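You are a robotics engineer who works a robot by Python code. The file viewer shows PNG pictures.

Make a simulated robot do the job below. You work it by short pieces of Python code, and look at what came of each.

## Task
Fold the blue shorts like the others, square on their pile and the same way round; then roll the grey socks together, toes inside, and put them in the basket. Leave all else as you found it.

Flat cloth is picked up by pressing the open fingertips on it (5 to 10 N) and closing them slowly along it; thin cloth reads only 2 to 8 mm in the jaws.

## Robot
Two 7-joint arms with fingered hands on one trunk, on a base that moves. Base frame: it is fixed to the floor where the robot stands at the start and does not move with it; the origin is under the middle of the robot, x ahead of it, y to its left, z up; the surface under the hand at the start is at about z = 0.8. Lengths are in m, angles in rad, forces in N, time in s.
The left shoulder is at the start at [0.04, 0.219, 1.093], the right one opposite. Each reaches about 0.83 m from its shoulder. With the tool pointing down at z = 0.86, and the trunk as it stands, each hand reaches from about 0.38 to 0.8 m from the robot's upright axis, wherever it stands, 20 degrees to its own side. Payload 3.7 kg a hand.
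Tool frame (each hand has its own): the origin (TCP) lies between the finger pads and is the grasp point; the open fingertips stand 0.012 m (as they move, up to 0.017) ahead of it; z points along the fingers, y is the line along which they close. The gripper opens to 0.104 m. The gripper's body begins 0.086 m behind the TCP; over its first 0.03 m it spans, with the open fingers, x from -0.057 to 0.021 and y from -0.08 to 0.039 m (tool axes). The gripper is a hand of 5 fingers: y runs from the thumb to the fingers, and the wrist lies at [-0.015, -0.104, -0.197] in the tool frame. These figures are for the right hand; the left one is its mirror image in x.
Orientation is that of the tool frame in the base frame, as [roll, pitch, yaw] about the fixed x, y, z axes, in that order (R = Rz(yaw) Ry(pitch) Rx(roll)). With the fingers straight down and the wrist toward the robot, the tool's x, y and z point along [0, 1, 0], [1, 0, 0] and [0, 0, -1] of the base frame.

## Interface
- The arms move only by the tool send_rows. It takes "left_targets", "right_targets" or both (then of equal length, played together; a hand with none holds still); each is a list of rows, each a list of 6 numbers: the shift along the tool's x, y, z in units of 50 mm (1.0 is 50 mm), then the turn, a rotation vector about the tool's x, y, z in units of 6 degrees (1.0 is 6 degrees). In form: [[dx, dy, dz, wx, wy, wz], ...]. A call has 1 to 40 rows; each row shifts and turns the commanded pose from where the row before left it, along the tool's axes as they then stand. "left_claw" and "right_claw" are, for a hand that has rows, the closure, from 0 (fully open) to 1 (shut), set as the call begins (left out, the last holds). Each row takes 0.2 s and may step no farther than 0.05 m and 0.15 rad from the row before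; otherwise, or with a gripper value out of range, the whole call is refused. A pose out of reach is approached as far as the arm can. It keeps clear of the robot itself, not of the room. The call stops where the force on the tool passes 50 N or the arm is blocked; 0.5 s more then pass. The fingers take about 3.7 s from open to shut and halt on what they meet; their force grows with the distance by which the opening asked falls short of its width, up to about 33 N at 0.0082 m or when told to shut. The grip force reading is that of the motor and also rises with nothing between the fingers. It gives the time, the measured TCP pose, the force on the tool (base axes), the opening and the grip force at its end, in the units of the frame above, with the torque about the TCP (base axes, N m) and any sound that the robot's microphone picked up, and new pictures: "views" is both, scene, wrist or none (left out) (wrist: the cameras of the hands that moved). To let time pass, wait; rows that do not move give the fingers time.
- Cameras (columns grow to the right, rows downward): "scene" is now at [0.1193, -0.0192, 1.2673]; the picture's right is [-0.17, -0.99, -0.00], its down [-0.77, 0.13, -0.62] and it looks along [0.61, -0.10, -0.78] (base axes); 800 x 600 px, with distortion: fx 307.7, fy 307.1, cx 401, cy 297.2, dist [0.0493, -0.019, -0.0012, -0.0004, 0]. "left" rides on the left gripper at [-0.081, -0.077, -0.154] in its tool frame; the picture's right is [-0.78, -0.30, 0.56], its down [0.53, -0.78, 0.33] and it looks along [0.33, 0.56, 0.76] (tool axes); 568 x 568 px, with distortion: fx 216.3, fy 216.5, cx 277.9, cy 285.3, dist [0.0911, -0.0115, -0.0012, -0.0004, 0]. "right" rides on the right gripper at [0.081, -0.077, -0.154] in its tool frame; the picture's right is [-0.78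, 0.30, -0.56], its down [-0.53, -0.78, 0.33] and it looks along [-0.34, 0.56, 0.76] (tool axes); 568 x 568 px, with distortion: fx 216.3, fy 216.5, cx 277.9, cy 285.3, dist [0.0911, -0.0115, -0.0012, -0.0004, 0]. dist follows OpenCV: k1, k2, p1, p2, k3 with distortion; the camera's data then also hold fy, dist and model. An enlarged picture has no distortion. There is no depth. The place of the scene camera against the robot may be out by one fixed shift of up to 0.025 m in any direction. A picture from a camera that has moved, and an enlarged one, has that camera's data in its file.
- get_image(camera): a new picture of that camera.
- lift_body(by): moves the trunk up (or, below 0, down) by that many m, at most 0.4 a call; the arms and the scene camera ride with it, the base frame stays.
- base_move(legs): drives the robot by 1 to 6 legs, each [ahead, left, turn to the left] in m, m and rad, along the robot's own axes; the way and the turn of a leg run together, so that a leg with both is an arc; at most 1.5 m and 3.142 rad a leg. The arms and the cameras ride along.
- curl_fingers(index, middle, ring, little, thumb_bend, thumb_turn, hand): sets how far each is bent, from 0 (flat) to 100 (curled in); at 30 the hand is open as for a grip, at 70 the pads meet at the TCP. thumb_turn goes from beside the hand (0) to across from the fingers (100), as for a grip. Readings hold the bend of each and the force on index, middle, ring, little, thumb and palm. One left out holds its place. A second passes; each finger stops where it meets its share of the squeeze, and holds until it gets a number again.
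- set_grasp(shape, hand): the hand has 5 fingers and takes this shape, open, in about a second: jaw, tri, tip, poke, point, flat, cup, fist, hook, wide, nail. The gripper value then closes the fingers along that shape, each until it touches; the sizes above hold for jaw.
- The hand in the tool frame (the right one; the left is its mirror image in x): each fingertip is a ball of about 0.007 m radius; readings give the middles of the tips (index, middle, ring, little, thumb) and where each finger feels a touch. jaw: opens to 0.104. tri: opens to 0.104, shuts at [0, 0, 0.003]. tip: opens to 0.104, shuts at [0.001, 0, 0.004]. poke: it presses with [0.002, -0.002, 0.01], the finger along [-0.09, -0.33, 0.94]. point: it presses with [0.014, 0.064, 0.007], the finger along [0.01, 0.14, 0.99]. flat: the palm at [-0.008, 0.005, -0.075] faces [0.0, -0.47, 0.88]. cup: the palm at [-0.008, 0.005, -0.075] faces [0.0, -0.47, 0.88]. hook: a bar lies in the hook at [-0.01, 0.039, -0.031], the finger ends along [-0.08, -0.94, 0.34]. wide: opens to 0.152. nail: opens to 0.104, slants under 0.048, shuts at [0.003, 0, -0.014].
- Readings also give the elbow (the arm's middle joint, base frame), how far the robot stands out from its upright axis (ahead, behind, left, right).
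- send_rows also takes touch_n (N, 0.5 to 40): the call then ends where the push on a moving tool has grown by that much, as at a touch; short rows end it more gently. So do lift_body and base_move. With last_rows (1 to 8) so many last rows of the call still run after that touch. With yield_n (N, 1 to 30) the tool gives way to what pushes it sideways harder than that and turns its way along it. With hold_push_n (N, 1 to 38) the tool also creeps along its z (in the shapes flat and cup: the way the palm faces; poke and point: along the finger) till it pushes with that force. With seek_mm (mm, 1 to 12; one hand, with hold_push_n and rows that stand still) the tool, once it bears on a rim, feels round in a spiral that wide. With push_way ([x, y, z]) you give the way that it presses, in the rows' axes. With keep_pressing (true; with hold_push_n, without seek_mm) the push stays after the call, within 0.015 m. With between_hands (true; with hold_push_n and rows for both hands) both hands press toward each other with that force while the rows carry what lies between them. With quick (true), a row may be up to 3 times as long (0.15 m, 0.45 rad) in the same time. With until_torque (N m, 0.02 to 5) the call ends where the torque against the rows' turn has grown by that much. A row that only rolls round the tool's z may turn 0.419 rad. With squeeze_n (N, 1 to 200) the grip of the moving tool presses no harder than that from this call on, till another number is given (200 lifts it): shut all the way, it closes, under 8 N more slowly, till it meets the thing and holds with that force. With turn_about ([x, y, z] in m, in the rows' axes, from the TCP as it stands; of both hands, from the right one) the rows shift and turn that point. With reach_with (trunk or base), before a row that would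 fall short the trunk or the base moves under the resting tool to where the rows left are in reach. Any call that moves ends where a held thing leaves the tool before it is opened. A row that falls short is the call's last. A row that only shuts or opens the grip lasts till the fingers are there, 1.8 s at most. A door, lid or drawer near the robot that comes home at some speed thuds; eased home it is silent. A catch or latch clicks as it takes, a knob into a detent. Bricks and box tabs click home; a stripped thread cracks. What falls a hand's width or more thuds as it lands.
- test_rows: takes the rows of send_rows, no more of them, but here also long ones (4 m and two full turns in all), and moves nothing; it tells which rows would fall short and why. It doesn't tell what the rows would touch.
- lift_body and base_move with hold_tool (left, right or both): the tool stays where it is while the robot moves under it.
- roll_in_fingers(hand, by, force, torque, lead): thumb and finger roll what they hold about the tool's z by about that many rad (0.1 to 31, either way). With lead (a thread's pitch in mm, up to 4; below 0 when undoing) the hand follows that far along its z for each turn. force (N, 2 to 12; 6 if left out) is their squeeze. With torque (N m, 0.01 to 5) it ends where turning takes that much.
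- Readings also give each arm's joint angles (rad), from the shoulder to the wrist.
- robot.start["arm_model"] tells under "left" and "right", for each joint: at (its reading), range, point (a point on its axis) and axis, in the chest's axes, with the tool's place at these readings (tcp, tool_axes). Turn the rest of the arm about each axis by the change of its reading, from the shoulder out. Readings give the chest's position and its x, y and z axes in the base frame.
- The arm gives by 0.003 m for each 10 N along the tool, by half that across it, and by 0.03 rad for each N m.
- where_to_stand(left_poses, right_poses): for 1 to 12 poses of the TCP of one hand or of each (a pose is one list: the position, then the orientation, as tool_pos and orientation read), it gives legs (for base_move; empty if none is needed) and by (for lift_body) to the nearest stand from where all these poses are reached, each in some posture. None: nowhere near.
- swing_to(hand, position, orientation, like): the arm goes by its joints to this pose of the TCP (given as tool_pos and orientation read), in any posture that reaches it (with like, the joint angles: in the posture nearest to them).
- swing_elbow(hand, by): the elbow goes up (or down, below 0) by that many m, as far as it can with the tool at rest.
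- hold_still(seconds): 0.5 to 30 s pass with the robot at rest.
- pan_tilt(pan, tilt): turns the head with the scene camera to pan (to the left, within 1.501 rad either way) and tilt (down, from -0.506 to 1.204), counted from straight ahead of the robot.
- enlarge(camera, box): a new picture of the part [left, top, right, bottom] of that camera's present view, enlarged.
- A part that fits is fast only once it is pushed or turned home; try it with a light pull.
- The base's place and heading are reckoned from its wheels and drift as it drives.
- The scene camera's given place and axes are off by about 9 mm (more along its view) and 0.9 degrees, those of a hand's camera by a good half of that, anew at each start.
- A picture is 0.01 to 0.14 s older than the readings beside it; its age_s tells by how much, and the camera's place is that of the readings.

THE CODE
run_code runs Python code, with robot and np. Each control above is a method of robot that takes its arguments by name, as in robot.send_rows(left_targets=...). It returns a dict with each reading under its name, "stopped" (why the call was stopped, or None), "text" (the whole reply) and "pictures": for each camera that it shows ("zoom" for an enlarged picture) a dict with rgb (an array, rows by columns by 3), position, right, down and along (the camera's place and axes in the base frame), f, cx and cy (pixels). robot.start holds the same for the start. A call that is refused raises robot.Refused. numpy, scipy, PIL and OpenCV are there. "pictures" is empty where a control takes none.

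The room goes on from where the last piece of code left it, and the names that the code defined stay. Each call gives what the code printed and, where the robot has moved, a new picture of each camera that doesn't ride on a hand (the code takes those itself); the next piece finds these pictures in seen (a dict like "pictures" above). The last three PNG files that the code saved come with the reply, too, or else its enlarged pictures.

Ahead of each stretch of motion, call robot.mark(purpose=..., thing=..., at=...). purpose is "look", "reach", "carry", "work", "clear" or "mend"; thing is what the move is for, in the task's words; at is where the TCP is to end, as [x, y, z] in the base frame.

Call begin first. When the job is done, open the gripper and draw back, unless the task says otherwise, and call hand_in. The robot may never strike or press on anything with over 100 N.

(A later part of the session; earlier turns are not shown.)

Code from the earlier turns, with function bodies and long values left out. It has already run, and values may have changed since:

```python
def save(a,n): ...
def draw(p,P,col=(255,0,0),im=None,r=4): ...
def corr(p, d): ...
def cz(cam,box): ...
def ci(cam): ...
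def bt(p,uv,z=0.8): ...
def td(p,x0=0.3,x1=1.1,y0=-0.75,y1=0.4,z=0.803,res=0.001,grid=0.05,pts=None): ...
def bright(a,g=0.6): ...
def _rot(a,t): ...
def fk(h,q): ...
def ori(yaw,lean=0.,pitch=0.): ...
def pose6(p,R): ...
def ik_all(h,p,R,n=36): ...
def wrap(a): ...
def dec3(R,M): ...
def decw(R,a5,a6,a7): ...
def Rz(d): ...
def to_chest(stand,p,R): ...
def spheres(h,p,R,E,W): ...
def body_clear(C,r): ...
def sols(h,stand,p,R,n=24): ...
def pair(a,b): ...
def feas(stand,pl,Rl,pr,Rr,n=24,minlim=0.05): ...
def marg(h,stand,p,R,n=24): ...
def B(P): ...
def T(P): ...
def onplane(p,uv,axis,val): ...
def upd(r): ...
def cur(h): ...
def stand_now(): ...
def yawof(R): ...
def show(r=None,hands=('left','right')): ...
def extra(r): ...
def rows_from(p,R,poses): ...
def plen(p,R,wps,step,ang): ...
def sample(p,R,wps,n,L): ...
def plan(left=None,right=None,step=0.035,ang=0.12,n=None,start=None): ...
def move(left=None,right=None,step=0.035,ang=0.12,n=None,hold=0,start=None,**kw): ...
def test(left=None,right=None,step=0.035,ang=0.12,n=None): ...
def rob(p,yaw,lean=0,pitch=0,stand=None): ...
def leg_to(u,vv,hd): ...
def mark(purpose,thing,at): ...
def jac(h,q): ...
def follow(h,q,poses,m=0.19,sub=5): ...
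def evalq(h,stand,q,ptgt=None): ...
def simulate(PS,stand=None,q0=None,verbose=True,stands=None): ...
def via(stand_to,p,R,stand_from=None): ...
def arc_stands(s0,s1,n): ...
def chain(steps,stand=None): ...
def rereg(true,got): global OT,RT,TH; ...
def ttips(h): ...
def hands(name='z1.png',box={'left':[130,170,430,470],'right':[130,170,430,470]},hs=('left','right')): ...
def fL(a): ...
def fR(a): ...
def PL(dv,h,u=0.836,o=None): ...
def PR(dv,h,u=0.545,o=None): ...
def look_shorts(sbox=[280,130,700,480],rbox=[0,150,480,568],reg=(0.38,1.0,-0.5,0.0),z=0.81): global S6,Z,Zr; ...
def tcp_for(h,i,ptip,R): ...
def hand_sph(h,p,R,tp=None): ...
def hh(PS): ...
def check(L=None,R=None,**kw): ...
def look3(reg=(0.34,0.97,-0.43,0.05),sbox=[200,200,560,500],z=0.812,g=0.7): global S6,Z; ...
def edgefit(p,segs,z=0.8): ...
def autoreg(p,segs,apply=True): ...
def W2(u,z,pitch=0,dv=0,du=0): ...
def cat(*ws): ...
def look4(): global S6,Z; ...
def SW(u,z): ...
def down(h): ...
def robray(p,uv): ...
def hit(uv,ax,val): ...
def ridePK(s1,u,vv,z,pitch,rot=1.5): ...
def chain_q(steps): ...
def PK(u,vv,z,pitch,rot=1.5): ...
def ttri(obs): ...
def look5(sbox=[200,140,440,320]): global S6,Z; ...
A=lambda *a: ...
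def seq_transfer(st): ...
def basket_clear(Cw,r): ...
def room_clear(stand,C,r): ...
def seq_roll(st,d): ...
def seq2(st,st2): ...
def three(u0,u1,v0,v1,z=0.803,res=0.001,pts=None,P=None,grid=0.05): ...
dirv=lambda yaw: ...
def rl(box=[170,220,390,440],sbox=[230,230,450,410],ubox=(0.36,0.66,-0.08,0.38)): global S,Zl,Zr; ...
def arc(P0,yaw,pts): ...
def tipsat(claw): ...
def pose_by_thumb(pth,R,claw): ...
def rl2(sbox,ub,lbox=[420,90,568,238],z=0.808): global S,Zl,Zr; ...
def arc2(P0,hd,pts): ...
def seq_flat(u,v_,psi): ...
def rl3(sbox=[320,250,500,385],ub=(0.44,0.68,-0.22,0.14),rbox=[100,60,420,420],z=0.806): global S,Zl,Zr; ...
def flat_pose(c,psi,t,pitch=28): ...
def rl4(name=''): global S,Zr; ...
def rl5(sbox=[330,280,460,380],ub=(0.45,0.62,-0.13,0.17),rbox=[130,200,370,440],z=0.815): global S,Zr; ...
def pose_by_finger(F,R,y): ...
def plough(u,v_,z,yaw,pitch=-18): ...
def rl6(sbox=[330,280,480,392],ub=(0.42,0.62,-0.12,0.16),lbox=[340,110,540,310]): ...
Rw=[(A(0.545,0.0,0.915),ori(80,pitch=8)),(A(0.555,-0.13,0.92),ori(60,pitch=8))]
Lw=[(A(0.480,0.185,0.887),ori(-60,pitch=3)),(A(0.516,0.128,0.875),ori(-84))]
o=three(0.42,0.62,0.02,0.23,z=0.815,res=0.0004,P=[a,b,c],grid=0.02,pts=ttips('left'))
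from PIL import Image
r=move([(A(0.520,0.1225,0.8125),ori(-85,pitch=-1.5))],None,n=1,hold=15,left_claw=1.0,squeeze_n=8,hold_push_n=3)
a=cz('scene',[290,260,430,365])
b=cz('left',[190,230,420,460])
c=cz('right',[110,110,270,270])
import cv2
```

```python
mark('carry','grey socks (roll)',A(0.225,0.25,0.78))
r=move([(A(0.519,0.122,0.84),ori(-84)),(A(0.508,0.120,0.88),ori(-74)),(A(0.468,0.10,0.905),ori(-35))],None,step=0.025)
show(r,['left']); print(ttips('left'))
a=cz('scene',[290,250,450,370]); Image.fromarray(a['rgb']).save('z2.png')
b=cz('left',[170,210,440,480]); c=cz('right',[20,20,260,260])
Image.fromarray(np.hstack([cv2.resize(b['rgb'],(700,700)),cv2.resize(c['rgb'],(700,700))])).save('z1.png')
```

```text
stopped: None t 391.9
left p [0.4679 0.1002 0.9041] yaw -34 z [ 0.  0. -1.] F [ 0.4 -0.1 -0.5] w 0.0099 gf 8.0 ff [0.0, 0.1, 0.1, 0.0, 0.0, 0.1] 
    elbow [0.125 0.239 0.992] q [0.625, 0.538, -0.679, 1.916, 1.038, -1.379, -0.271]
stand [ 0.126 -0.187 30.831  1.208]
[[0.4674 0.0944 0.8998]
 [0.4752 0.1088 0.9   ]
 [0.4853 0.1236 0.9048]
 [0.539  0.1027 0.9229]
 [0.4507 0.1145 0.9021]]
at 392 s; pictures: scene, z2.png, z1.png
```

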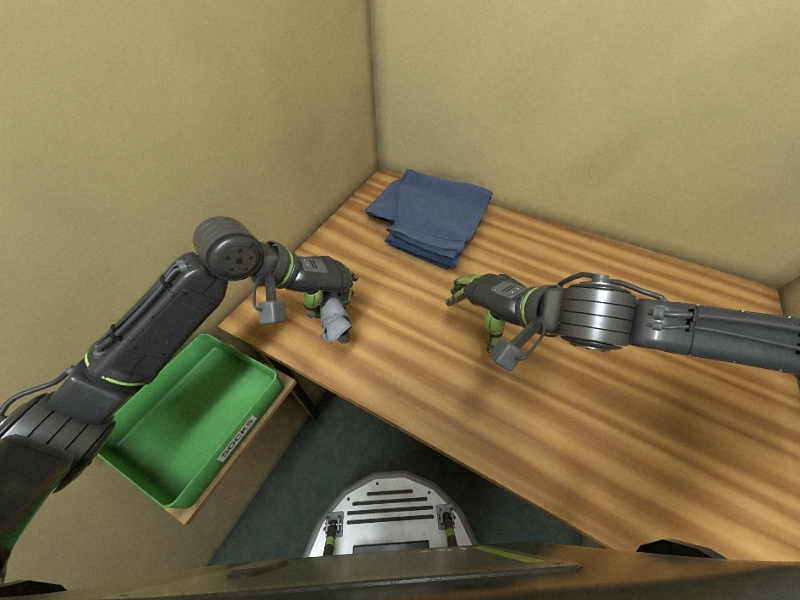

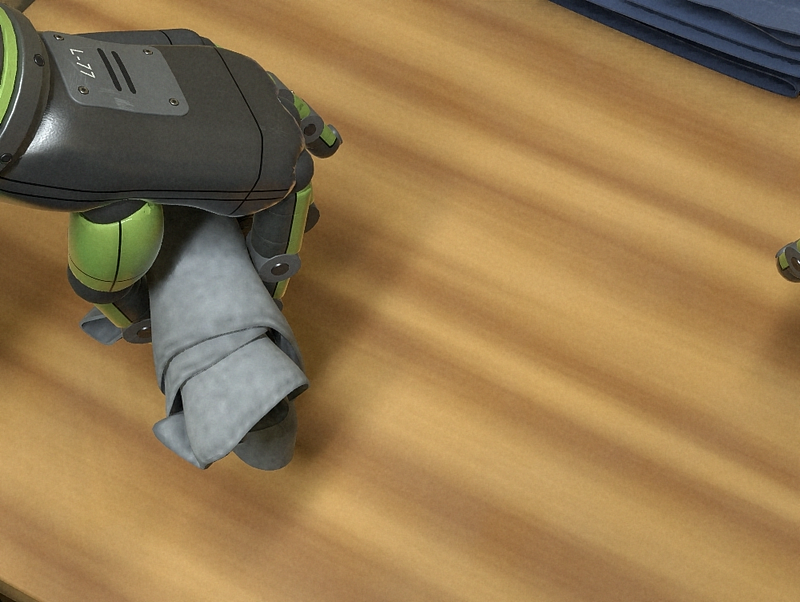

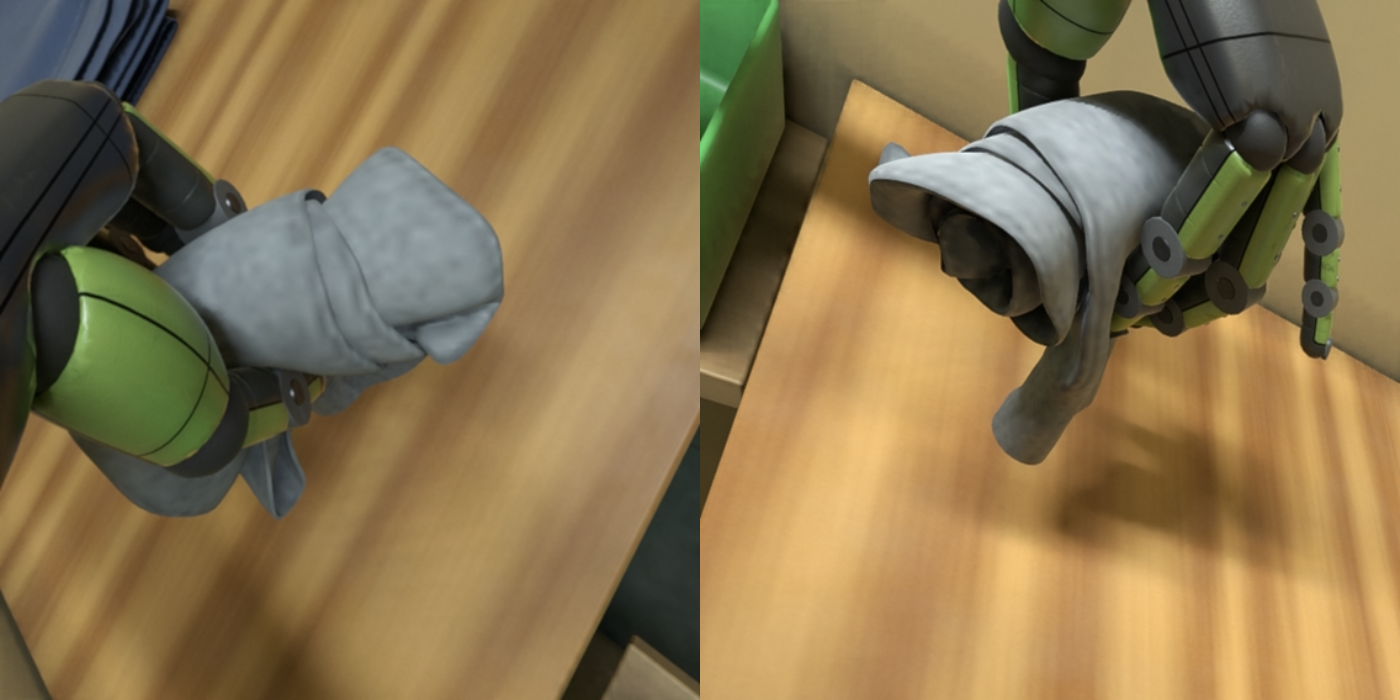

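```python
s0=stand_now(); st=(s0[0],s0[1],65.0,s0[3])
_=chain([('ride',st)])
p,Rr=via(s0,*cur('left'),st); print(p)
leg=leg_to(s0[0],s0[1],65.0); print(leg)
r=robot.base_move(legs=[leg]); upd(r)
show(r,['left','right']); print(ttips('left'))
b=ci('left'); c=ci('right')
Image.fromarray(np.hstack([b['rgb'],c['rgb']])).save('z1.png')
```

```text
ride
  sim left  room 0.051 body 0.130 lim 0.63 err 0.000 E [-0.113  0.167  0.991] q [ 0.64  0.51 -0.69  1.89  1.02 -1.38 -0.27]
  sim right room 0.141 body 0.133 lim 1.00 err 0.000 E [ 0.652 -0.255  1.156] q [ 1.16  1.2  -1.57  2.33  0.58 -0.83  0.94]
  sim pair 0.177
[0.2478 0.2429 0.9041]
[0.0, 0.0, 0.5963682860473314]
stopped: None t 395.2
left p [0.2418 0.2419 0.904 ] yaw 0 z [ 0.  0. -1.] F [ 0.2  0.3 -0.6] w 0.0095 gf 7.5 ff [0.0, 0.0, 0.1, 0.0, 0.1, 0.0] 
    elbow [-0.119  0.16   0.992] q [0.625, 0.538, -0.677, 1.915, 1.042, -1.379, -0.274]
right p [0.4447 0.103  0.9193] yaw 95 z [-0.01  0.14 -0.99] F [ 0.  -0.1  0. ] w 0.095 gf 0.0 ff [0.0, 0.1, 0.1, 0.0, 0.1, 0.0] 
    elbow [ 0.658 -0.248  1.153] q [1.155, 1.183, -1.564, 2.353, 0.56, -0.859, 0.962]
stand [ 0.129 -0.192 65.552  1.208]
[[0.2434 0.2357 0.9005]
 [0.2429 0.2531 0.8999]
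 [0.2429 0.2711 0.9047]
 [0.299  0.2842 0.9228]
 [0.2215 0.2446 0.9029]]
at 395 s; pictures: scene, z1.png
```

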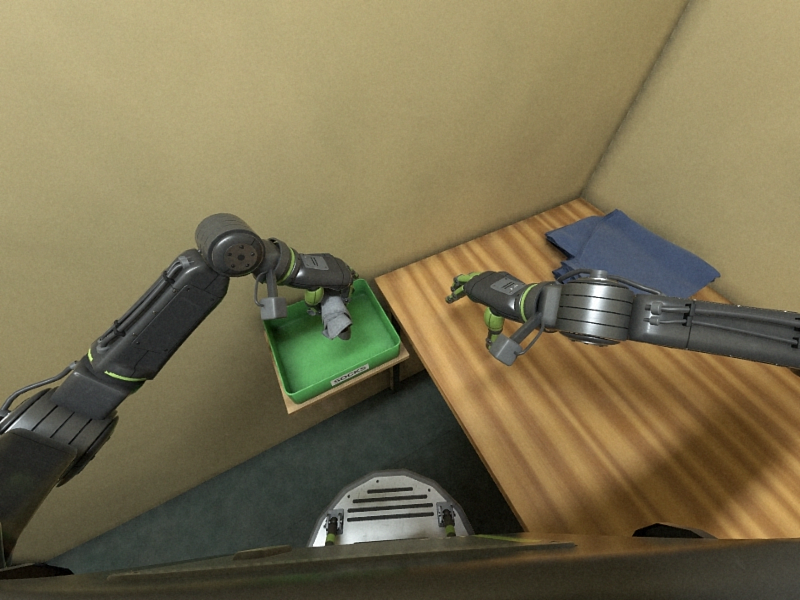

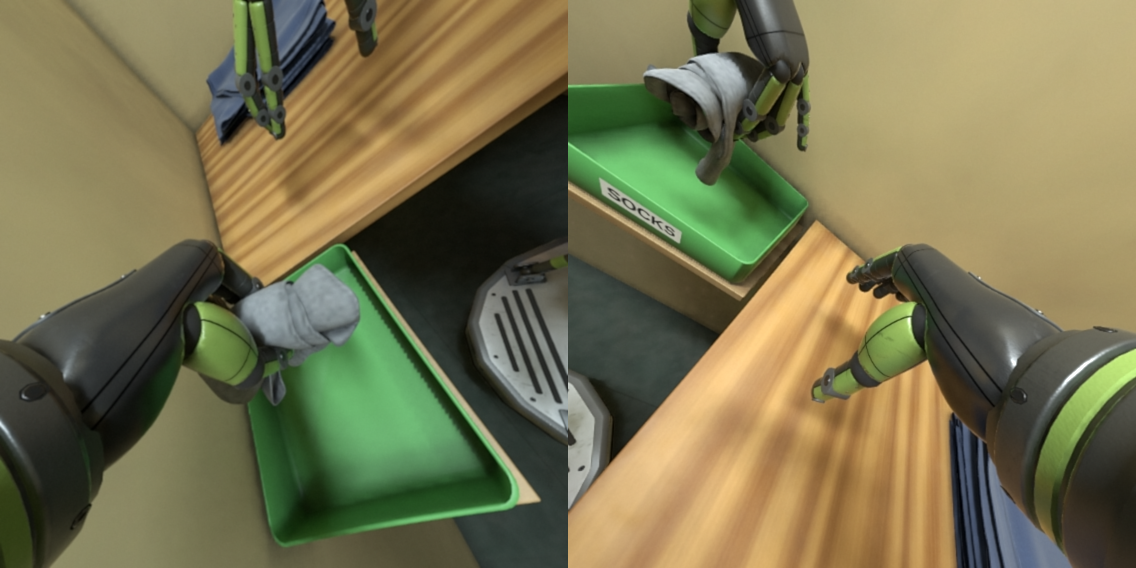

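```python
a=cz('scene',[240,260,440,420])
o1=three(0.06,0.40,0.11,0.40,z=0.825,res=0.0006,P=[a,b,c],grid=0.04,pts=ttips('left'))
o2=three(0.06,0.40,0.11,0.40,z=0.765,res=0.0006,P=[a,b,c],grid=0.04,pts=ttips('left'))
Image.fromarray(np.vstack([o1,o2])).save('z3.png'); Image.fromarray(a['rgb']).save('z2.png')
```

```text
at 398 s; pictures: z3.png, z2.png
```

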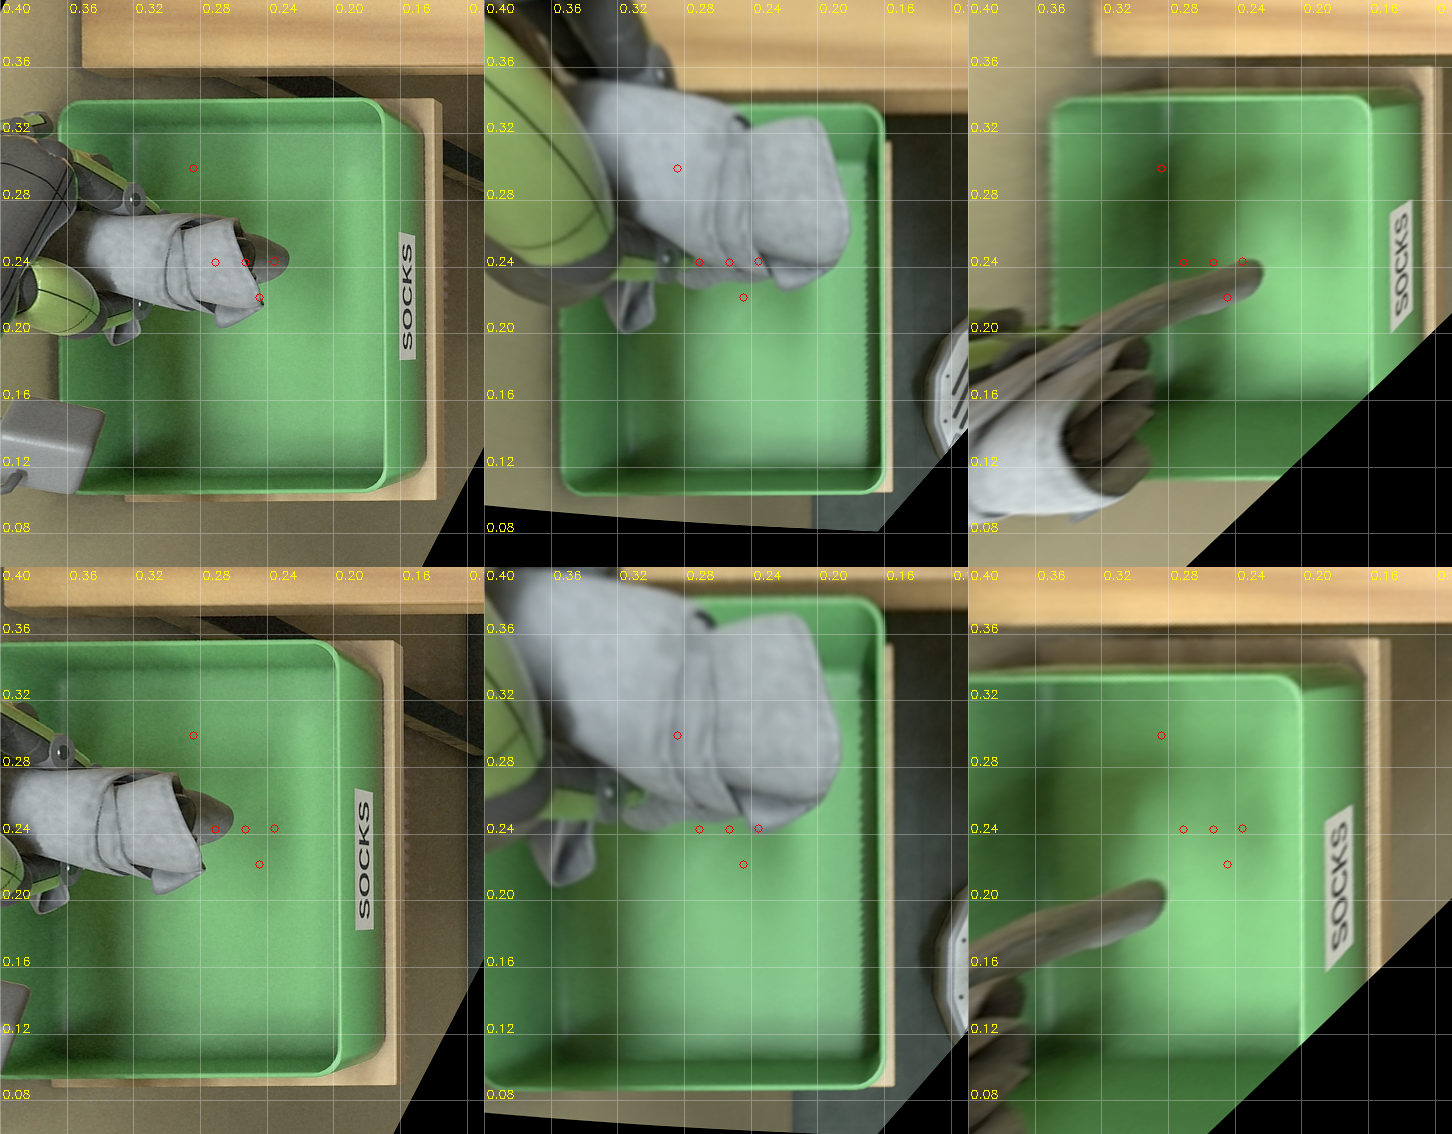

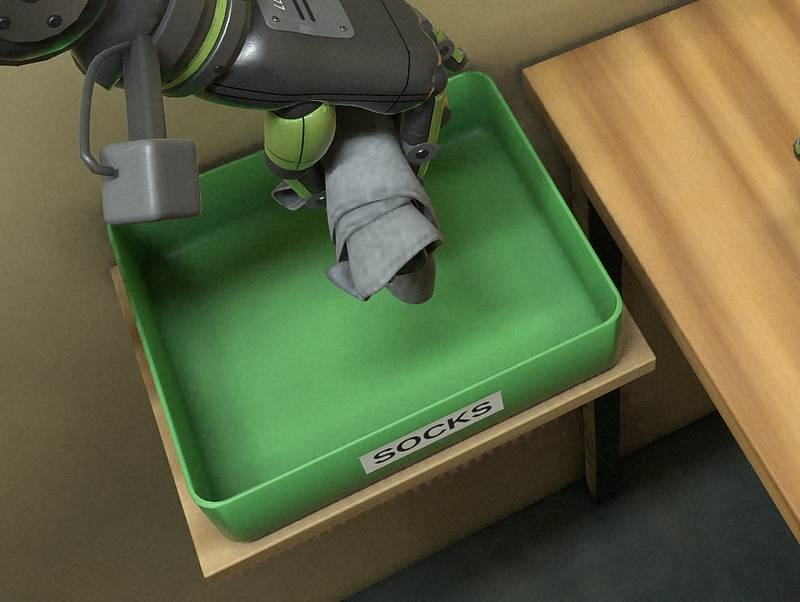

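```python
wp=[(A(0.200,0.253,0.850),ori(0)),(A(0.197,0.254,0.815),ori(0)),(A(0.210,0.255,0.797),ori(0)),(A(0.228,0.255,0.786),ori(0))]
res=check(wp+[(A(0.232,0.255,0.772),ori(0))],None)
ok=min(s['room'] for s in res['left'])>0.01 and min(s['body'] for s in res['left'])>0.03
print(ok)
if ok:
    mark('carry','grey socks (roll)',A(0.232,0.255,0.777))
    r=move(wp,None,step=0.016)
    show(r,['left'])
    r=move([(A(0.232,0.255,0.773),ori(0))],None,n=4,touch_n=2.0)
    show(r,['left']); print(ttips('left'))
    a=cz('scene',[240,260,440,420]); Image.fromarray(a['rgb']).save('z2.png')
    b=cz('left',[170,210,440,480]); c=cz('right',[20,60,260,300])
    Image.fromarray(np.hstack([cv2.resize(b['rgb'],(700,700)),cv2.resize(c['rgb'],(700,700))])).save('z1.png')
```

```text
sim left  room 0.045 body 0.121 lim 0.69 err 0.000 E [-0.125  0.12   0.96 ] q [ 0.46  0.5  -0.73  1.61  0.99 -1.09 -0.56]
  sim right room 0.217 body 0.129 lim 1.00 err 0.000 E [ 0.656 -0.25   1.154] q [ 1.16  1.18 -1.56  2.35  0.56 -0.86  0.96]
  sim pair 0.204
  hands min 0.183 end 0.189 rows 5
True
stopped: None t 400.1
left p [0.2292 0.2552 0.7858] yaw 0 z [-0.  0. -1.] F [-0.2 -0.  -0.2] w 0.0095 gf 8.1 ff [0.0, 0.1, 0.0, 0.0, 0.0, 0.0] 
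    elbow [-0.132  0.126  0.964] q [0.461, 0.531, -0.719, 1.681, 0.995, -1.117, -0.52]
stand [ 0.129 -0.192 65.437  1.208]
stopped: stopped in row 4 (left hand): the force on the tool changed by as much as was asked; the commanded pose now lies on the row's line, as far along as the tool got t 401.4
left p [0.2304 0.2553 0.7796] yaw 0 z [-0.  0. -1.] F [0.4 0.1 0.8] w 0.0095 gf 7.8 ff [0.0, 0.0, 0.0, 0.0, 0.0, 0.1] 
    elbow [-0.13   0.124  0.963] q [0.457, 0.524, -0.724, 1.663, 0.993, -1.103, -0.531]
stand [ 0.129 -0.192 65.437  1.208]
[[0.232  0.2491 0.7761]
 [0.2315 0.2665 0.7755]
 [0.2315 0.2845 0.7803]
 [0.2876 0.2977 0.7983]
 [0.2101 0.2581 0.7785]]
at 402 s; pictures: scene, z2.png, z1.png
```

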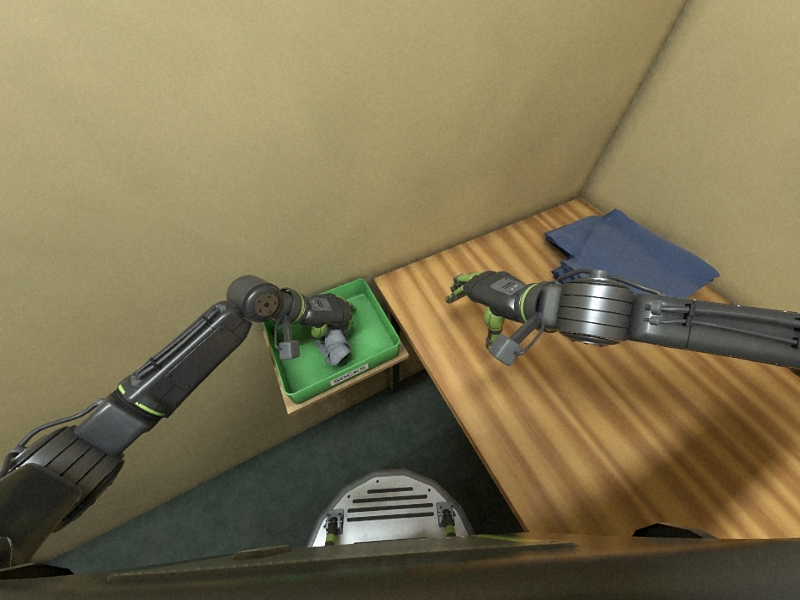

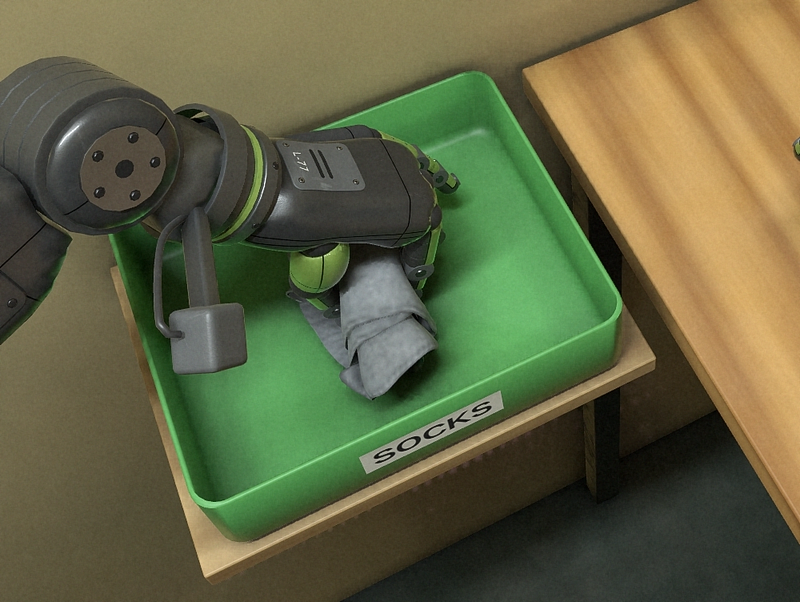

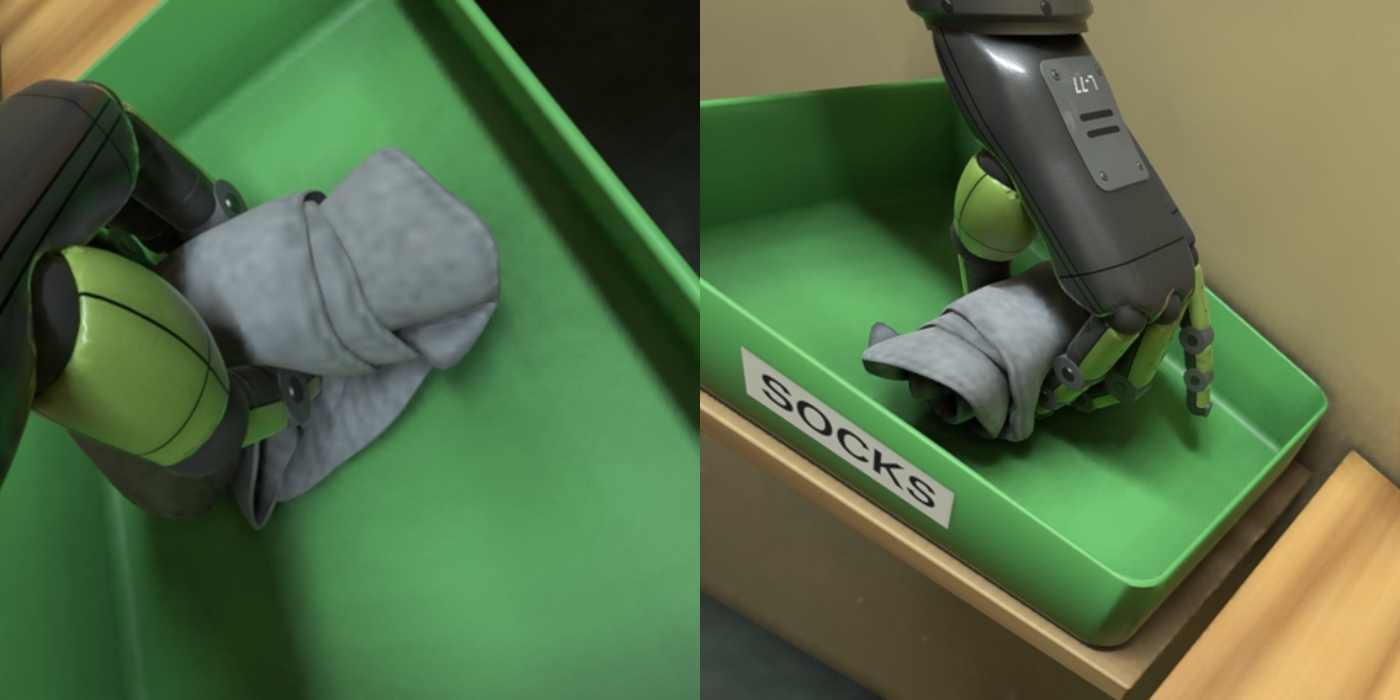

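```python
mark('clear','grey socks (roll)',A(0.21,0.23,0.93))
wp=[(A(0.227,0.2553,0.783),ori(0)),(A(0.200,0.2553,0.785),ori(0))]
res=check(wp+[(A(0.200,0.253,0.86),ori(0)),(A(0.215,0.22,0.93),ori(8))],None)
ok=min(s['room'] for s in res['left'])>0.01
if ok:
    r=move(wp,None,n=11,left_claw=0.28)
    show(r,['left']); print(ttips('left'))
    a=cz('scene',[240,260,440,420]); Image.fromarray(a['rgb']).save('z2.png')
    b=cz('left',[170,210,440,480]); c=cz('right',[20,60,260,300])
    Image.fromarray(np.hstack([cv2.resize(b['rgb'],(700,700)),cv2.resize(c['rgb'],(700,700))])).save('z1.png')
```

```text
sim left  room 0.045 body 0.139 lim 0.57 err 0.000 E [-0.144  0.153  0.994] q [ 0.59  0.61 -0.64  2.1   0.98 -1.44 -0.05]
  sim right room 0.217 body 0.129 lim 1.00 err 0.000 E [ 0.656 -0.251  1.154] q [ 1.16  1.18 -1.56  2.35  0.56 -0.86  0.96]
  sim pair 0.190
  hands min 0.178 end 0.178 rows 6
stopped: None t 404.2
left p [0.1997 0.2545 0.7841] yaw 0 z [ 0.01 -0.   -1.  ] F [ 0.5  0.3 -0.1] w 0.0726 gf 0.0 ff [0.0, 0.1, 0.1, 0.0, 0.1, 0.1] 
    elbow [-0.159  0.119  0.969] q [0.41, 0.609, -0.686, 1.726, 1.052, -1.094, -0.557]
stand [ 0.129 -0.192 65.437  1.208]
[[0.2442 0.2476 0.7806]
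 [0.2452 0.2657 0.7806]
 [0.245  0.2829 0.7841]
 [0.2451 0.2979 0.7982]
 [0.1529 0.2547 0.7805]]
at 404 s; pictures: scene, z2.png, z1.png
```

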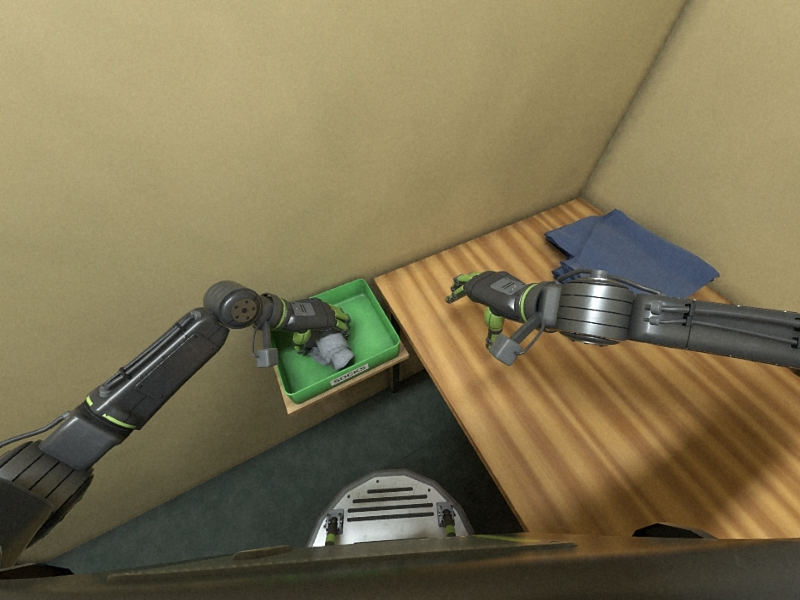

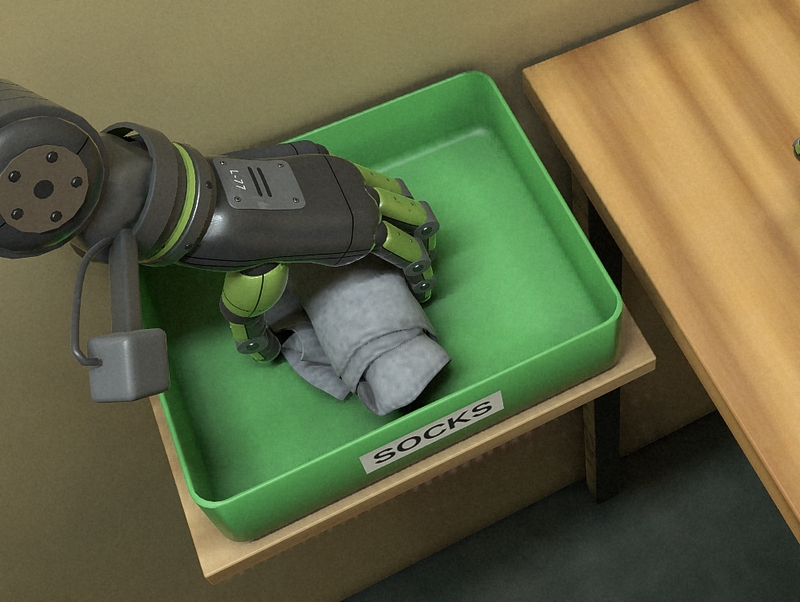

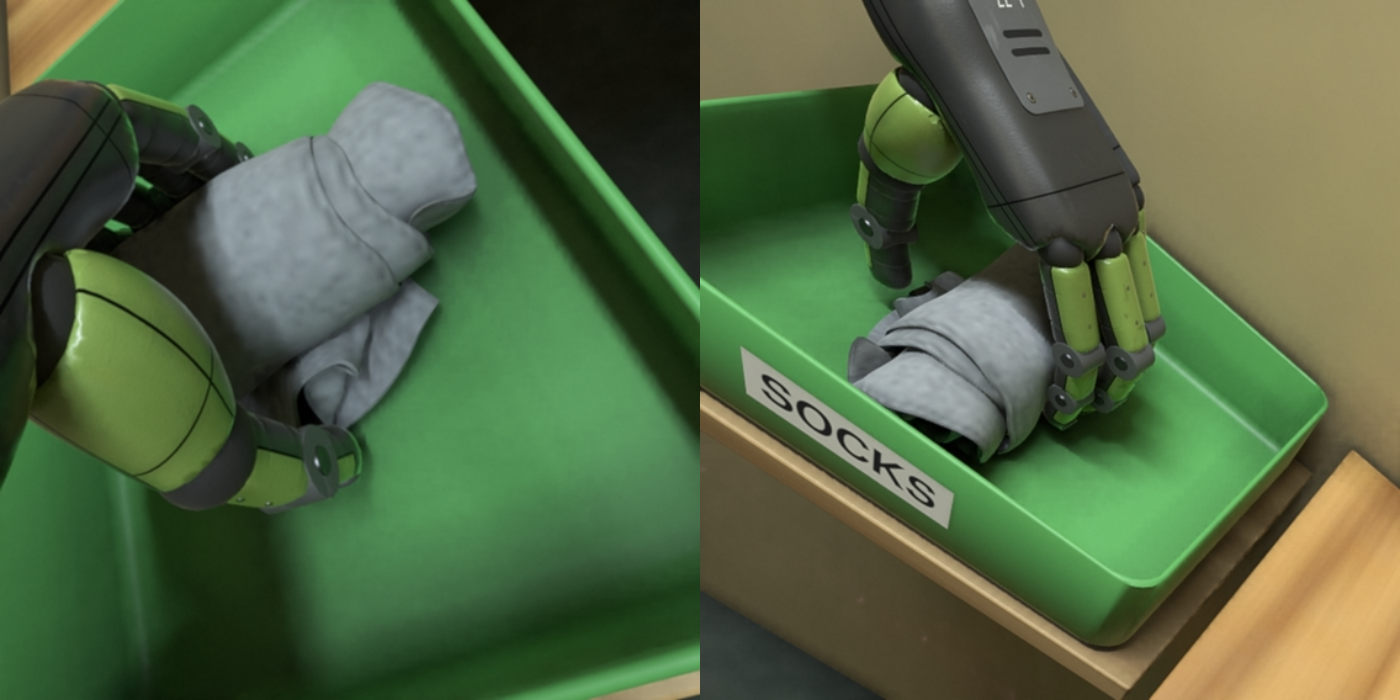

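```python
wp=[(A(0.202,0.2545,0.82),ori(0)),(A(0.202,0.252,0.865),ori(0))]
r=move(wp,None,step=0.016,left_claw=0.15)
show(r,['left']); print(ttips('left'))
a=cz('scene',[260,280,420,400]); Image.fromarray(a['rgb']).save('z2.png')
b=cz('left',[190,230,420,460]); c=cz('right',[20,80,220,280])
Image.fromarray(np.hstack([cv2.resize(b['rgb'],(700,700)),cv2.resize(c['rgb'],(700,700))])).save('z1.png')
```

```text
stopped: None t 406.7
left p [0.2034 0.2527 0.8653] yaw -0 z [-0.  0. -1.] F [-0.   0.1 -0.2] w 0.0863 gf 0.0 ff [0.0, 0.0, 0.1, 0.0, 0.0, 0.0] 
    elbow [-0.157  0.143  0.99 ] q [0.522, 0.642, -0.651, 1.892, 1.087, -1.274, -0.393]
stand [ 0.129 -0.192 65.437  1.208]
[[0.2547 0.2465 0.8614]
 [0.2548 0.2643 0.8616]
 [0.2548 0.2804 0.865 ]
 [0.2536 0.2956 0.8814]
 [0.1505 0.2529 0.863 ]]
at 407 s; pictures: scene, z2.png, z1.png
```

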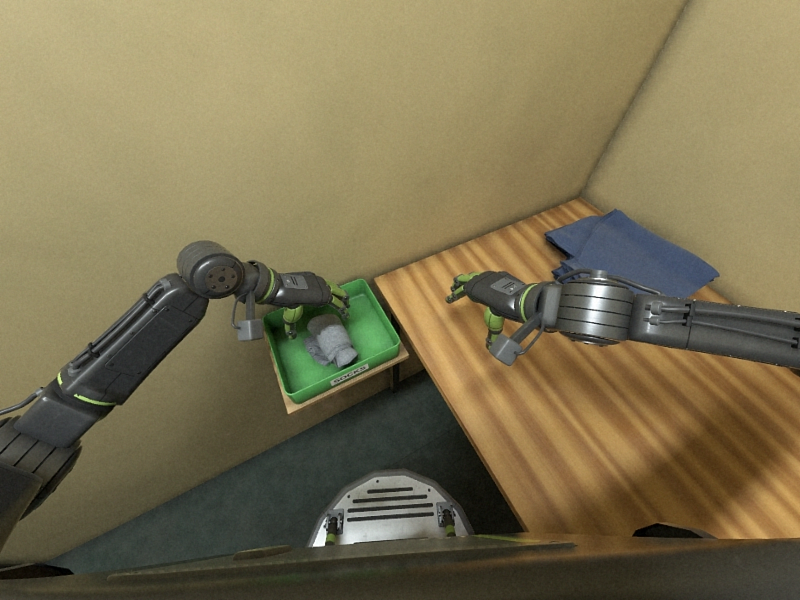

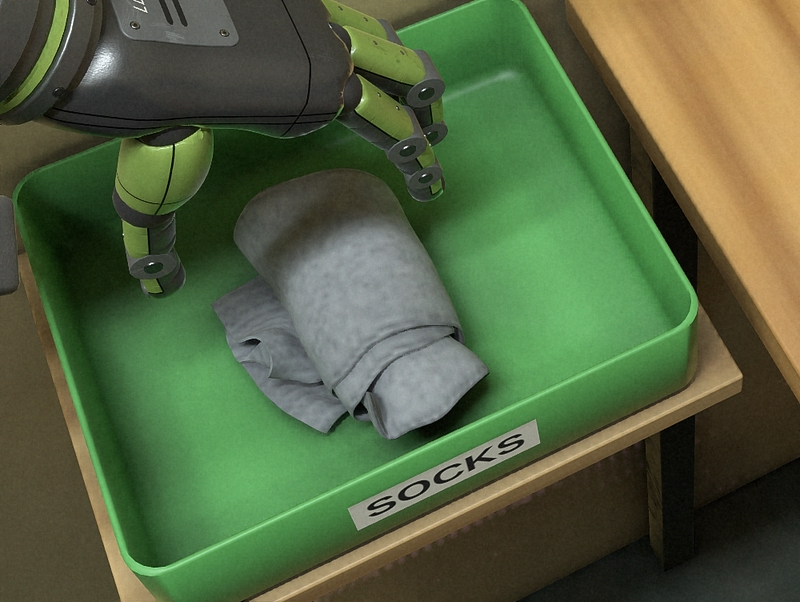

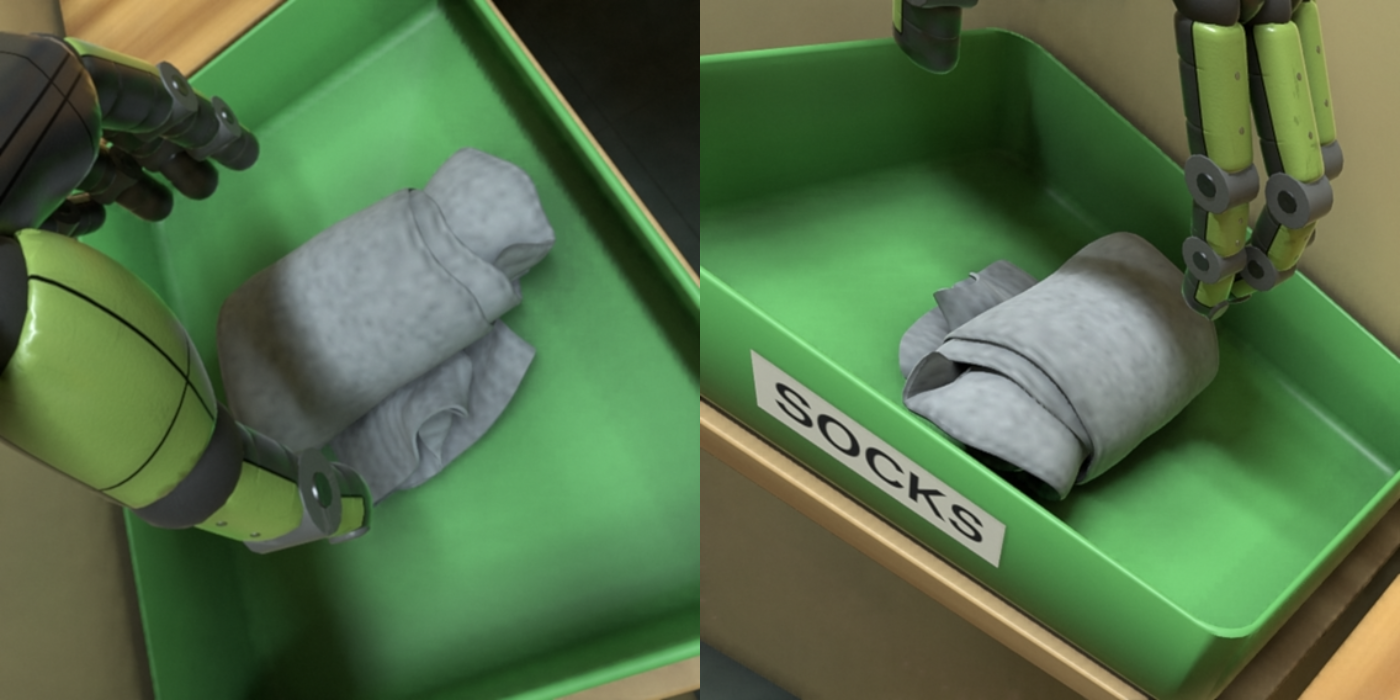

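```python
o1=three(0.12,0.30,0.16,0.35,z=0.795,res=0.0004,P=[a,b,c],grid=0.02)
o2=three(0.12,0.30,0.16,0.35,z=0.770,res=0.0004,P=[a,b,c],grid=0.02)
Image.fromarray(np.vstack([o1,o2])).save('z3.png')
a2=cz('scene',[295,305,375,375]); c2=cz('right',[65,135,185,235]); b2=cz('left',[255,265,385,410])
def fit(im,h=700):
    return cv2.resize(im,(int(im.shape[1]*h/im.shape[0]),h))
Image.fromarray(np.hstack([fit(bright(a2['rgb']) if False else a2['rgb']),fit(b2['rgb'])])).save('z1.png')
Image.fromarray(c2['rgb']).save('z2.png')
```

```text
at 407 s; pictures: z3.png, z1.png, z2.png
```

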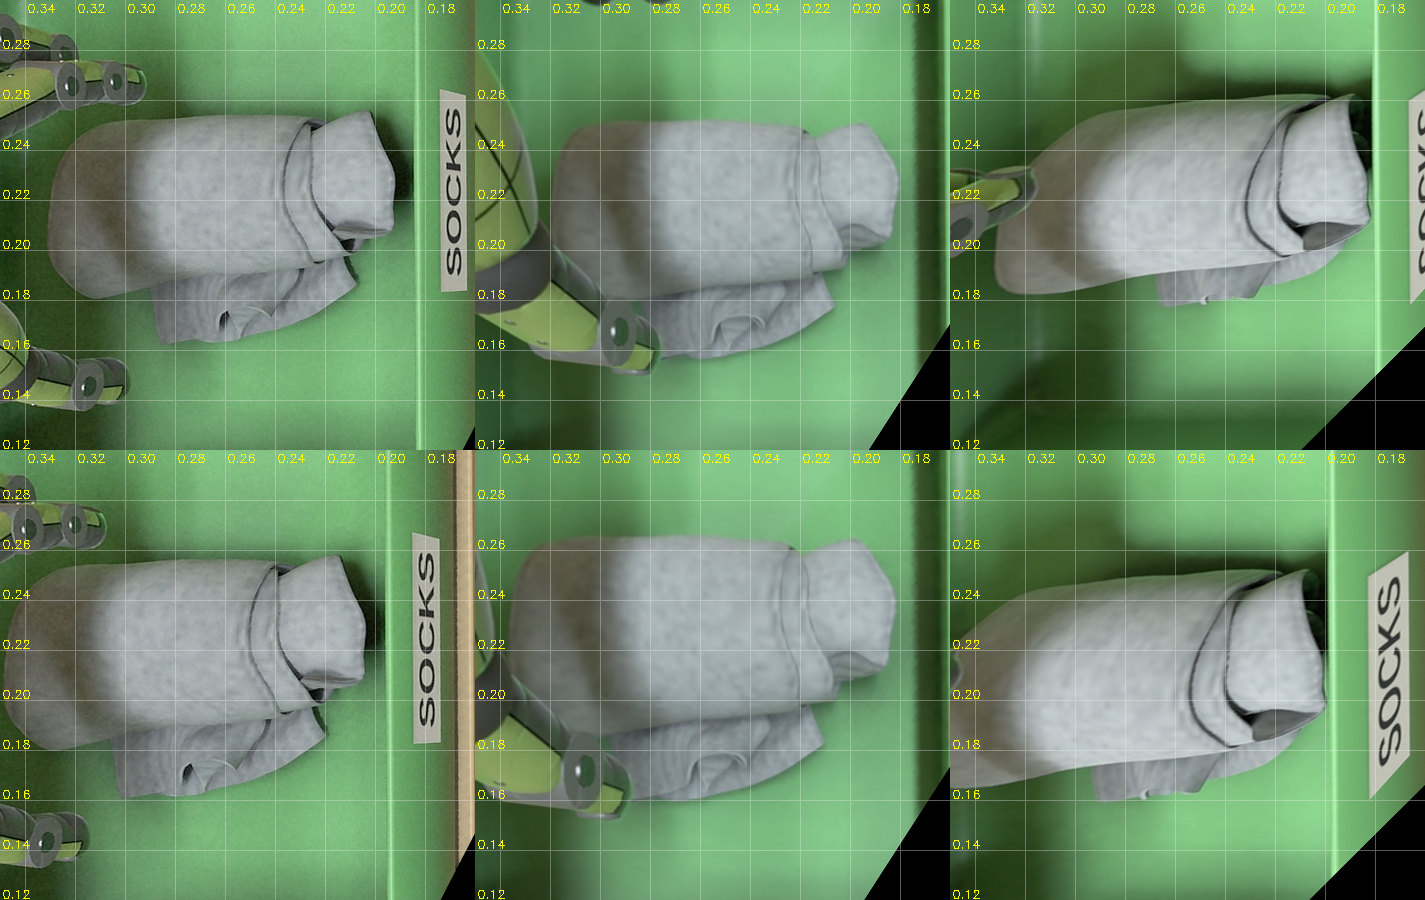

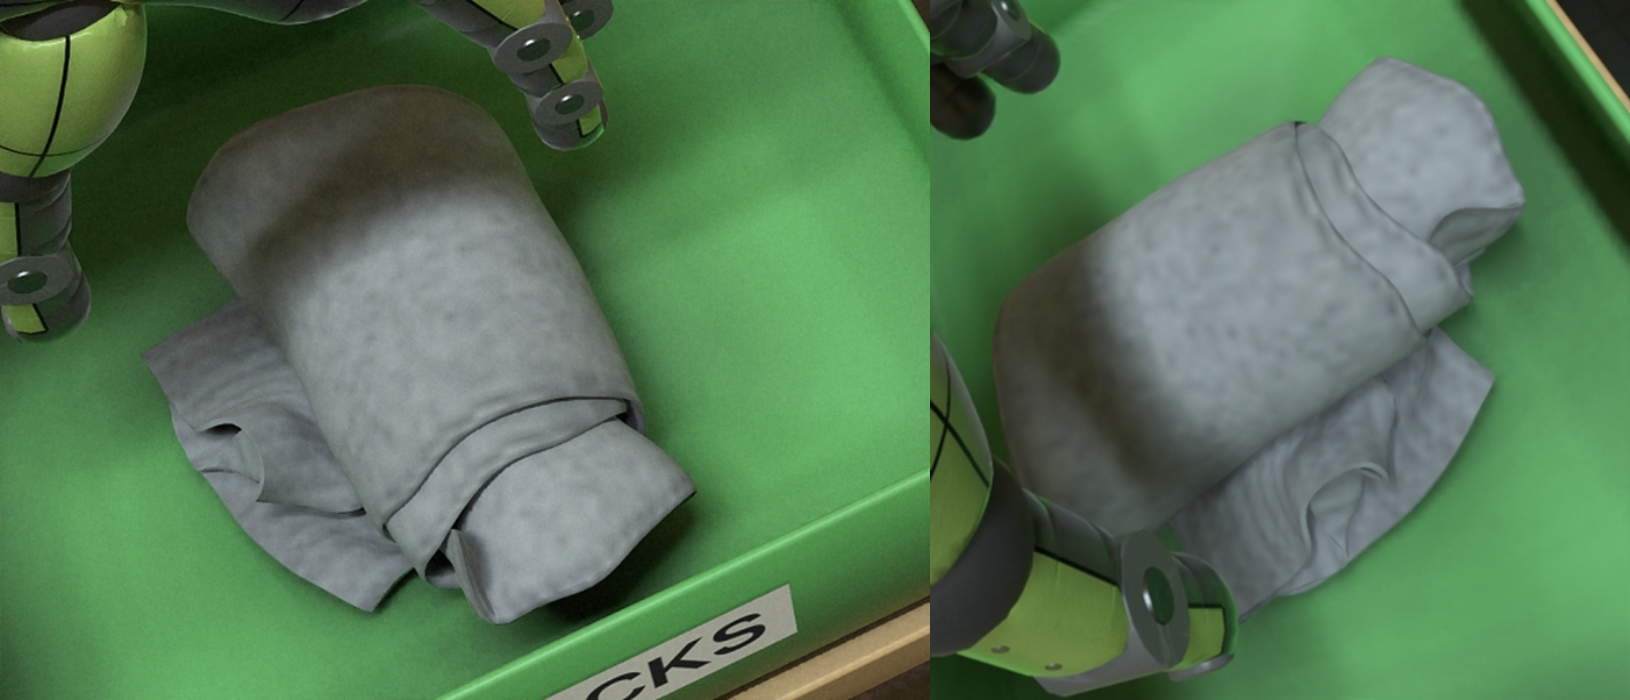

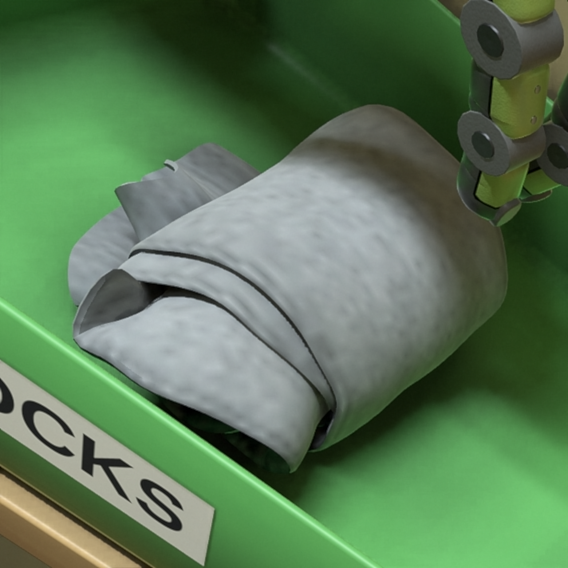

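```python
wp=[(A(0.195,0.235,0.91),ori(4)),(A(0.165,0.185,0.96),ori(14,pitch=8))]
res=check(wp,None)
ok=min(s['room'] for s in res['left'])>0.02 and min(s['body'] for s in res['left'])>0.05
t=test(wp,None)
if ok and 'every row is in reach' in t['text']:
    mark('clear','basket',wp[-1][0])
    r=move(wp,None,left_claw=0.0)
    show(r,['left','right'])
    r=robot.hold_still(seconds=3); upd(r)
a3=cz('scene',[260,280,420,400]); Image.fromarray(a3['rgb']).save('z2.png')
a4=cz('scene',[520,170,740,335]); Image.fromarray(a4['rgb']).save('z3.png')
b3=ci('left'); c3=ci('right')
Image.fromarray(np.hstack([b3['rgb'],c3['rgb']])).save('z1.png')
```

```text
sim left  room 0.062 body 0.094 lim 0.65 err 0.000 E [-0.22   0.115  1.004] q [ 0.36  0.81 -0.44  2.4   0.99 -1.31  0.09]
  sim right room 0.217 body 0.129 lim 1.00 err 0.000 E [ 0.656 -0.251  1.154] q [ 1.16  1.18 -1.56  2.35  0.56 -0.86  0.96]
  sim pair 0.214
  hands min 0.180 end 0.201 rows 4
4 rows: every row is in reach
left fingertips at the last pose, as now bent (base frame): [[0.242, 0.158, 0.963], [0.24, 0.174, 0.963], [0.238, 0.191, 0.967], [0.233, 0.206, 0.982], [0.138, 0.154, 0.949]]
stopped: None t 408.0
left p [0.1636 0.1839 0.9594] yaw 14 z [ 0.13  0.04 -0.99] F [ 0.  -0.2 -0.2] w 0.0984 gf 0.0 ff [0.1, 0.1, 0.0, 0.1, 0.1, 0.0] 
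    elbow [-0.222  0.114  1.005] q [0.335, 0.82, -0.426, 2.421, 0.993, -1.307, 0.098]
right p [0.4449 0.1025 0.9196] yaw 95 z [-0.01  0.14 -0.99] F [ 0.  -0.7 -0.2] w 0.095 gf 0.1 ff [0.0, 0.1, 0.0, 0.0, 0.0, 0.0] 
    elbow [ 0.658 -0.249  1.153] q [1.155, 1.183, -1.564, 2.349, 0.56, -0.855, 0.962]
stand [ 0.129 -0.192 65.437  1.208]
at 411 s; pictures: scene, z2.png, z3.png, z1.png
```

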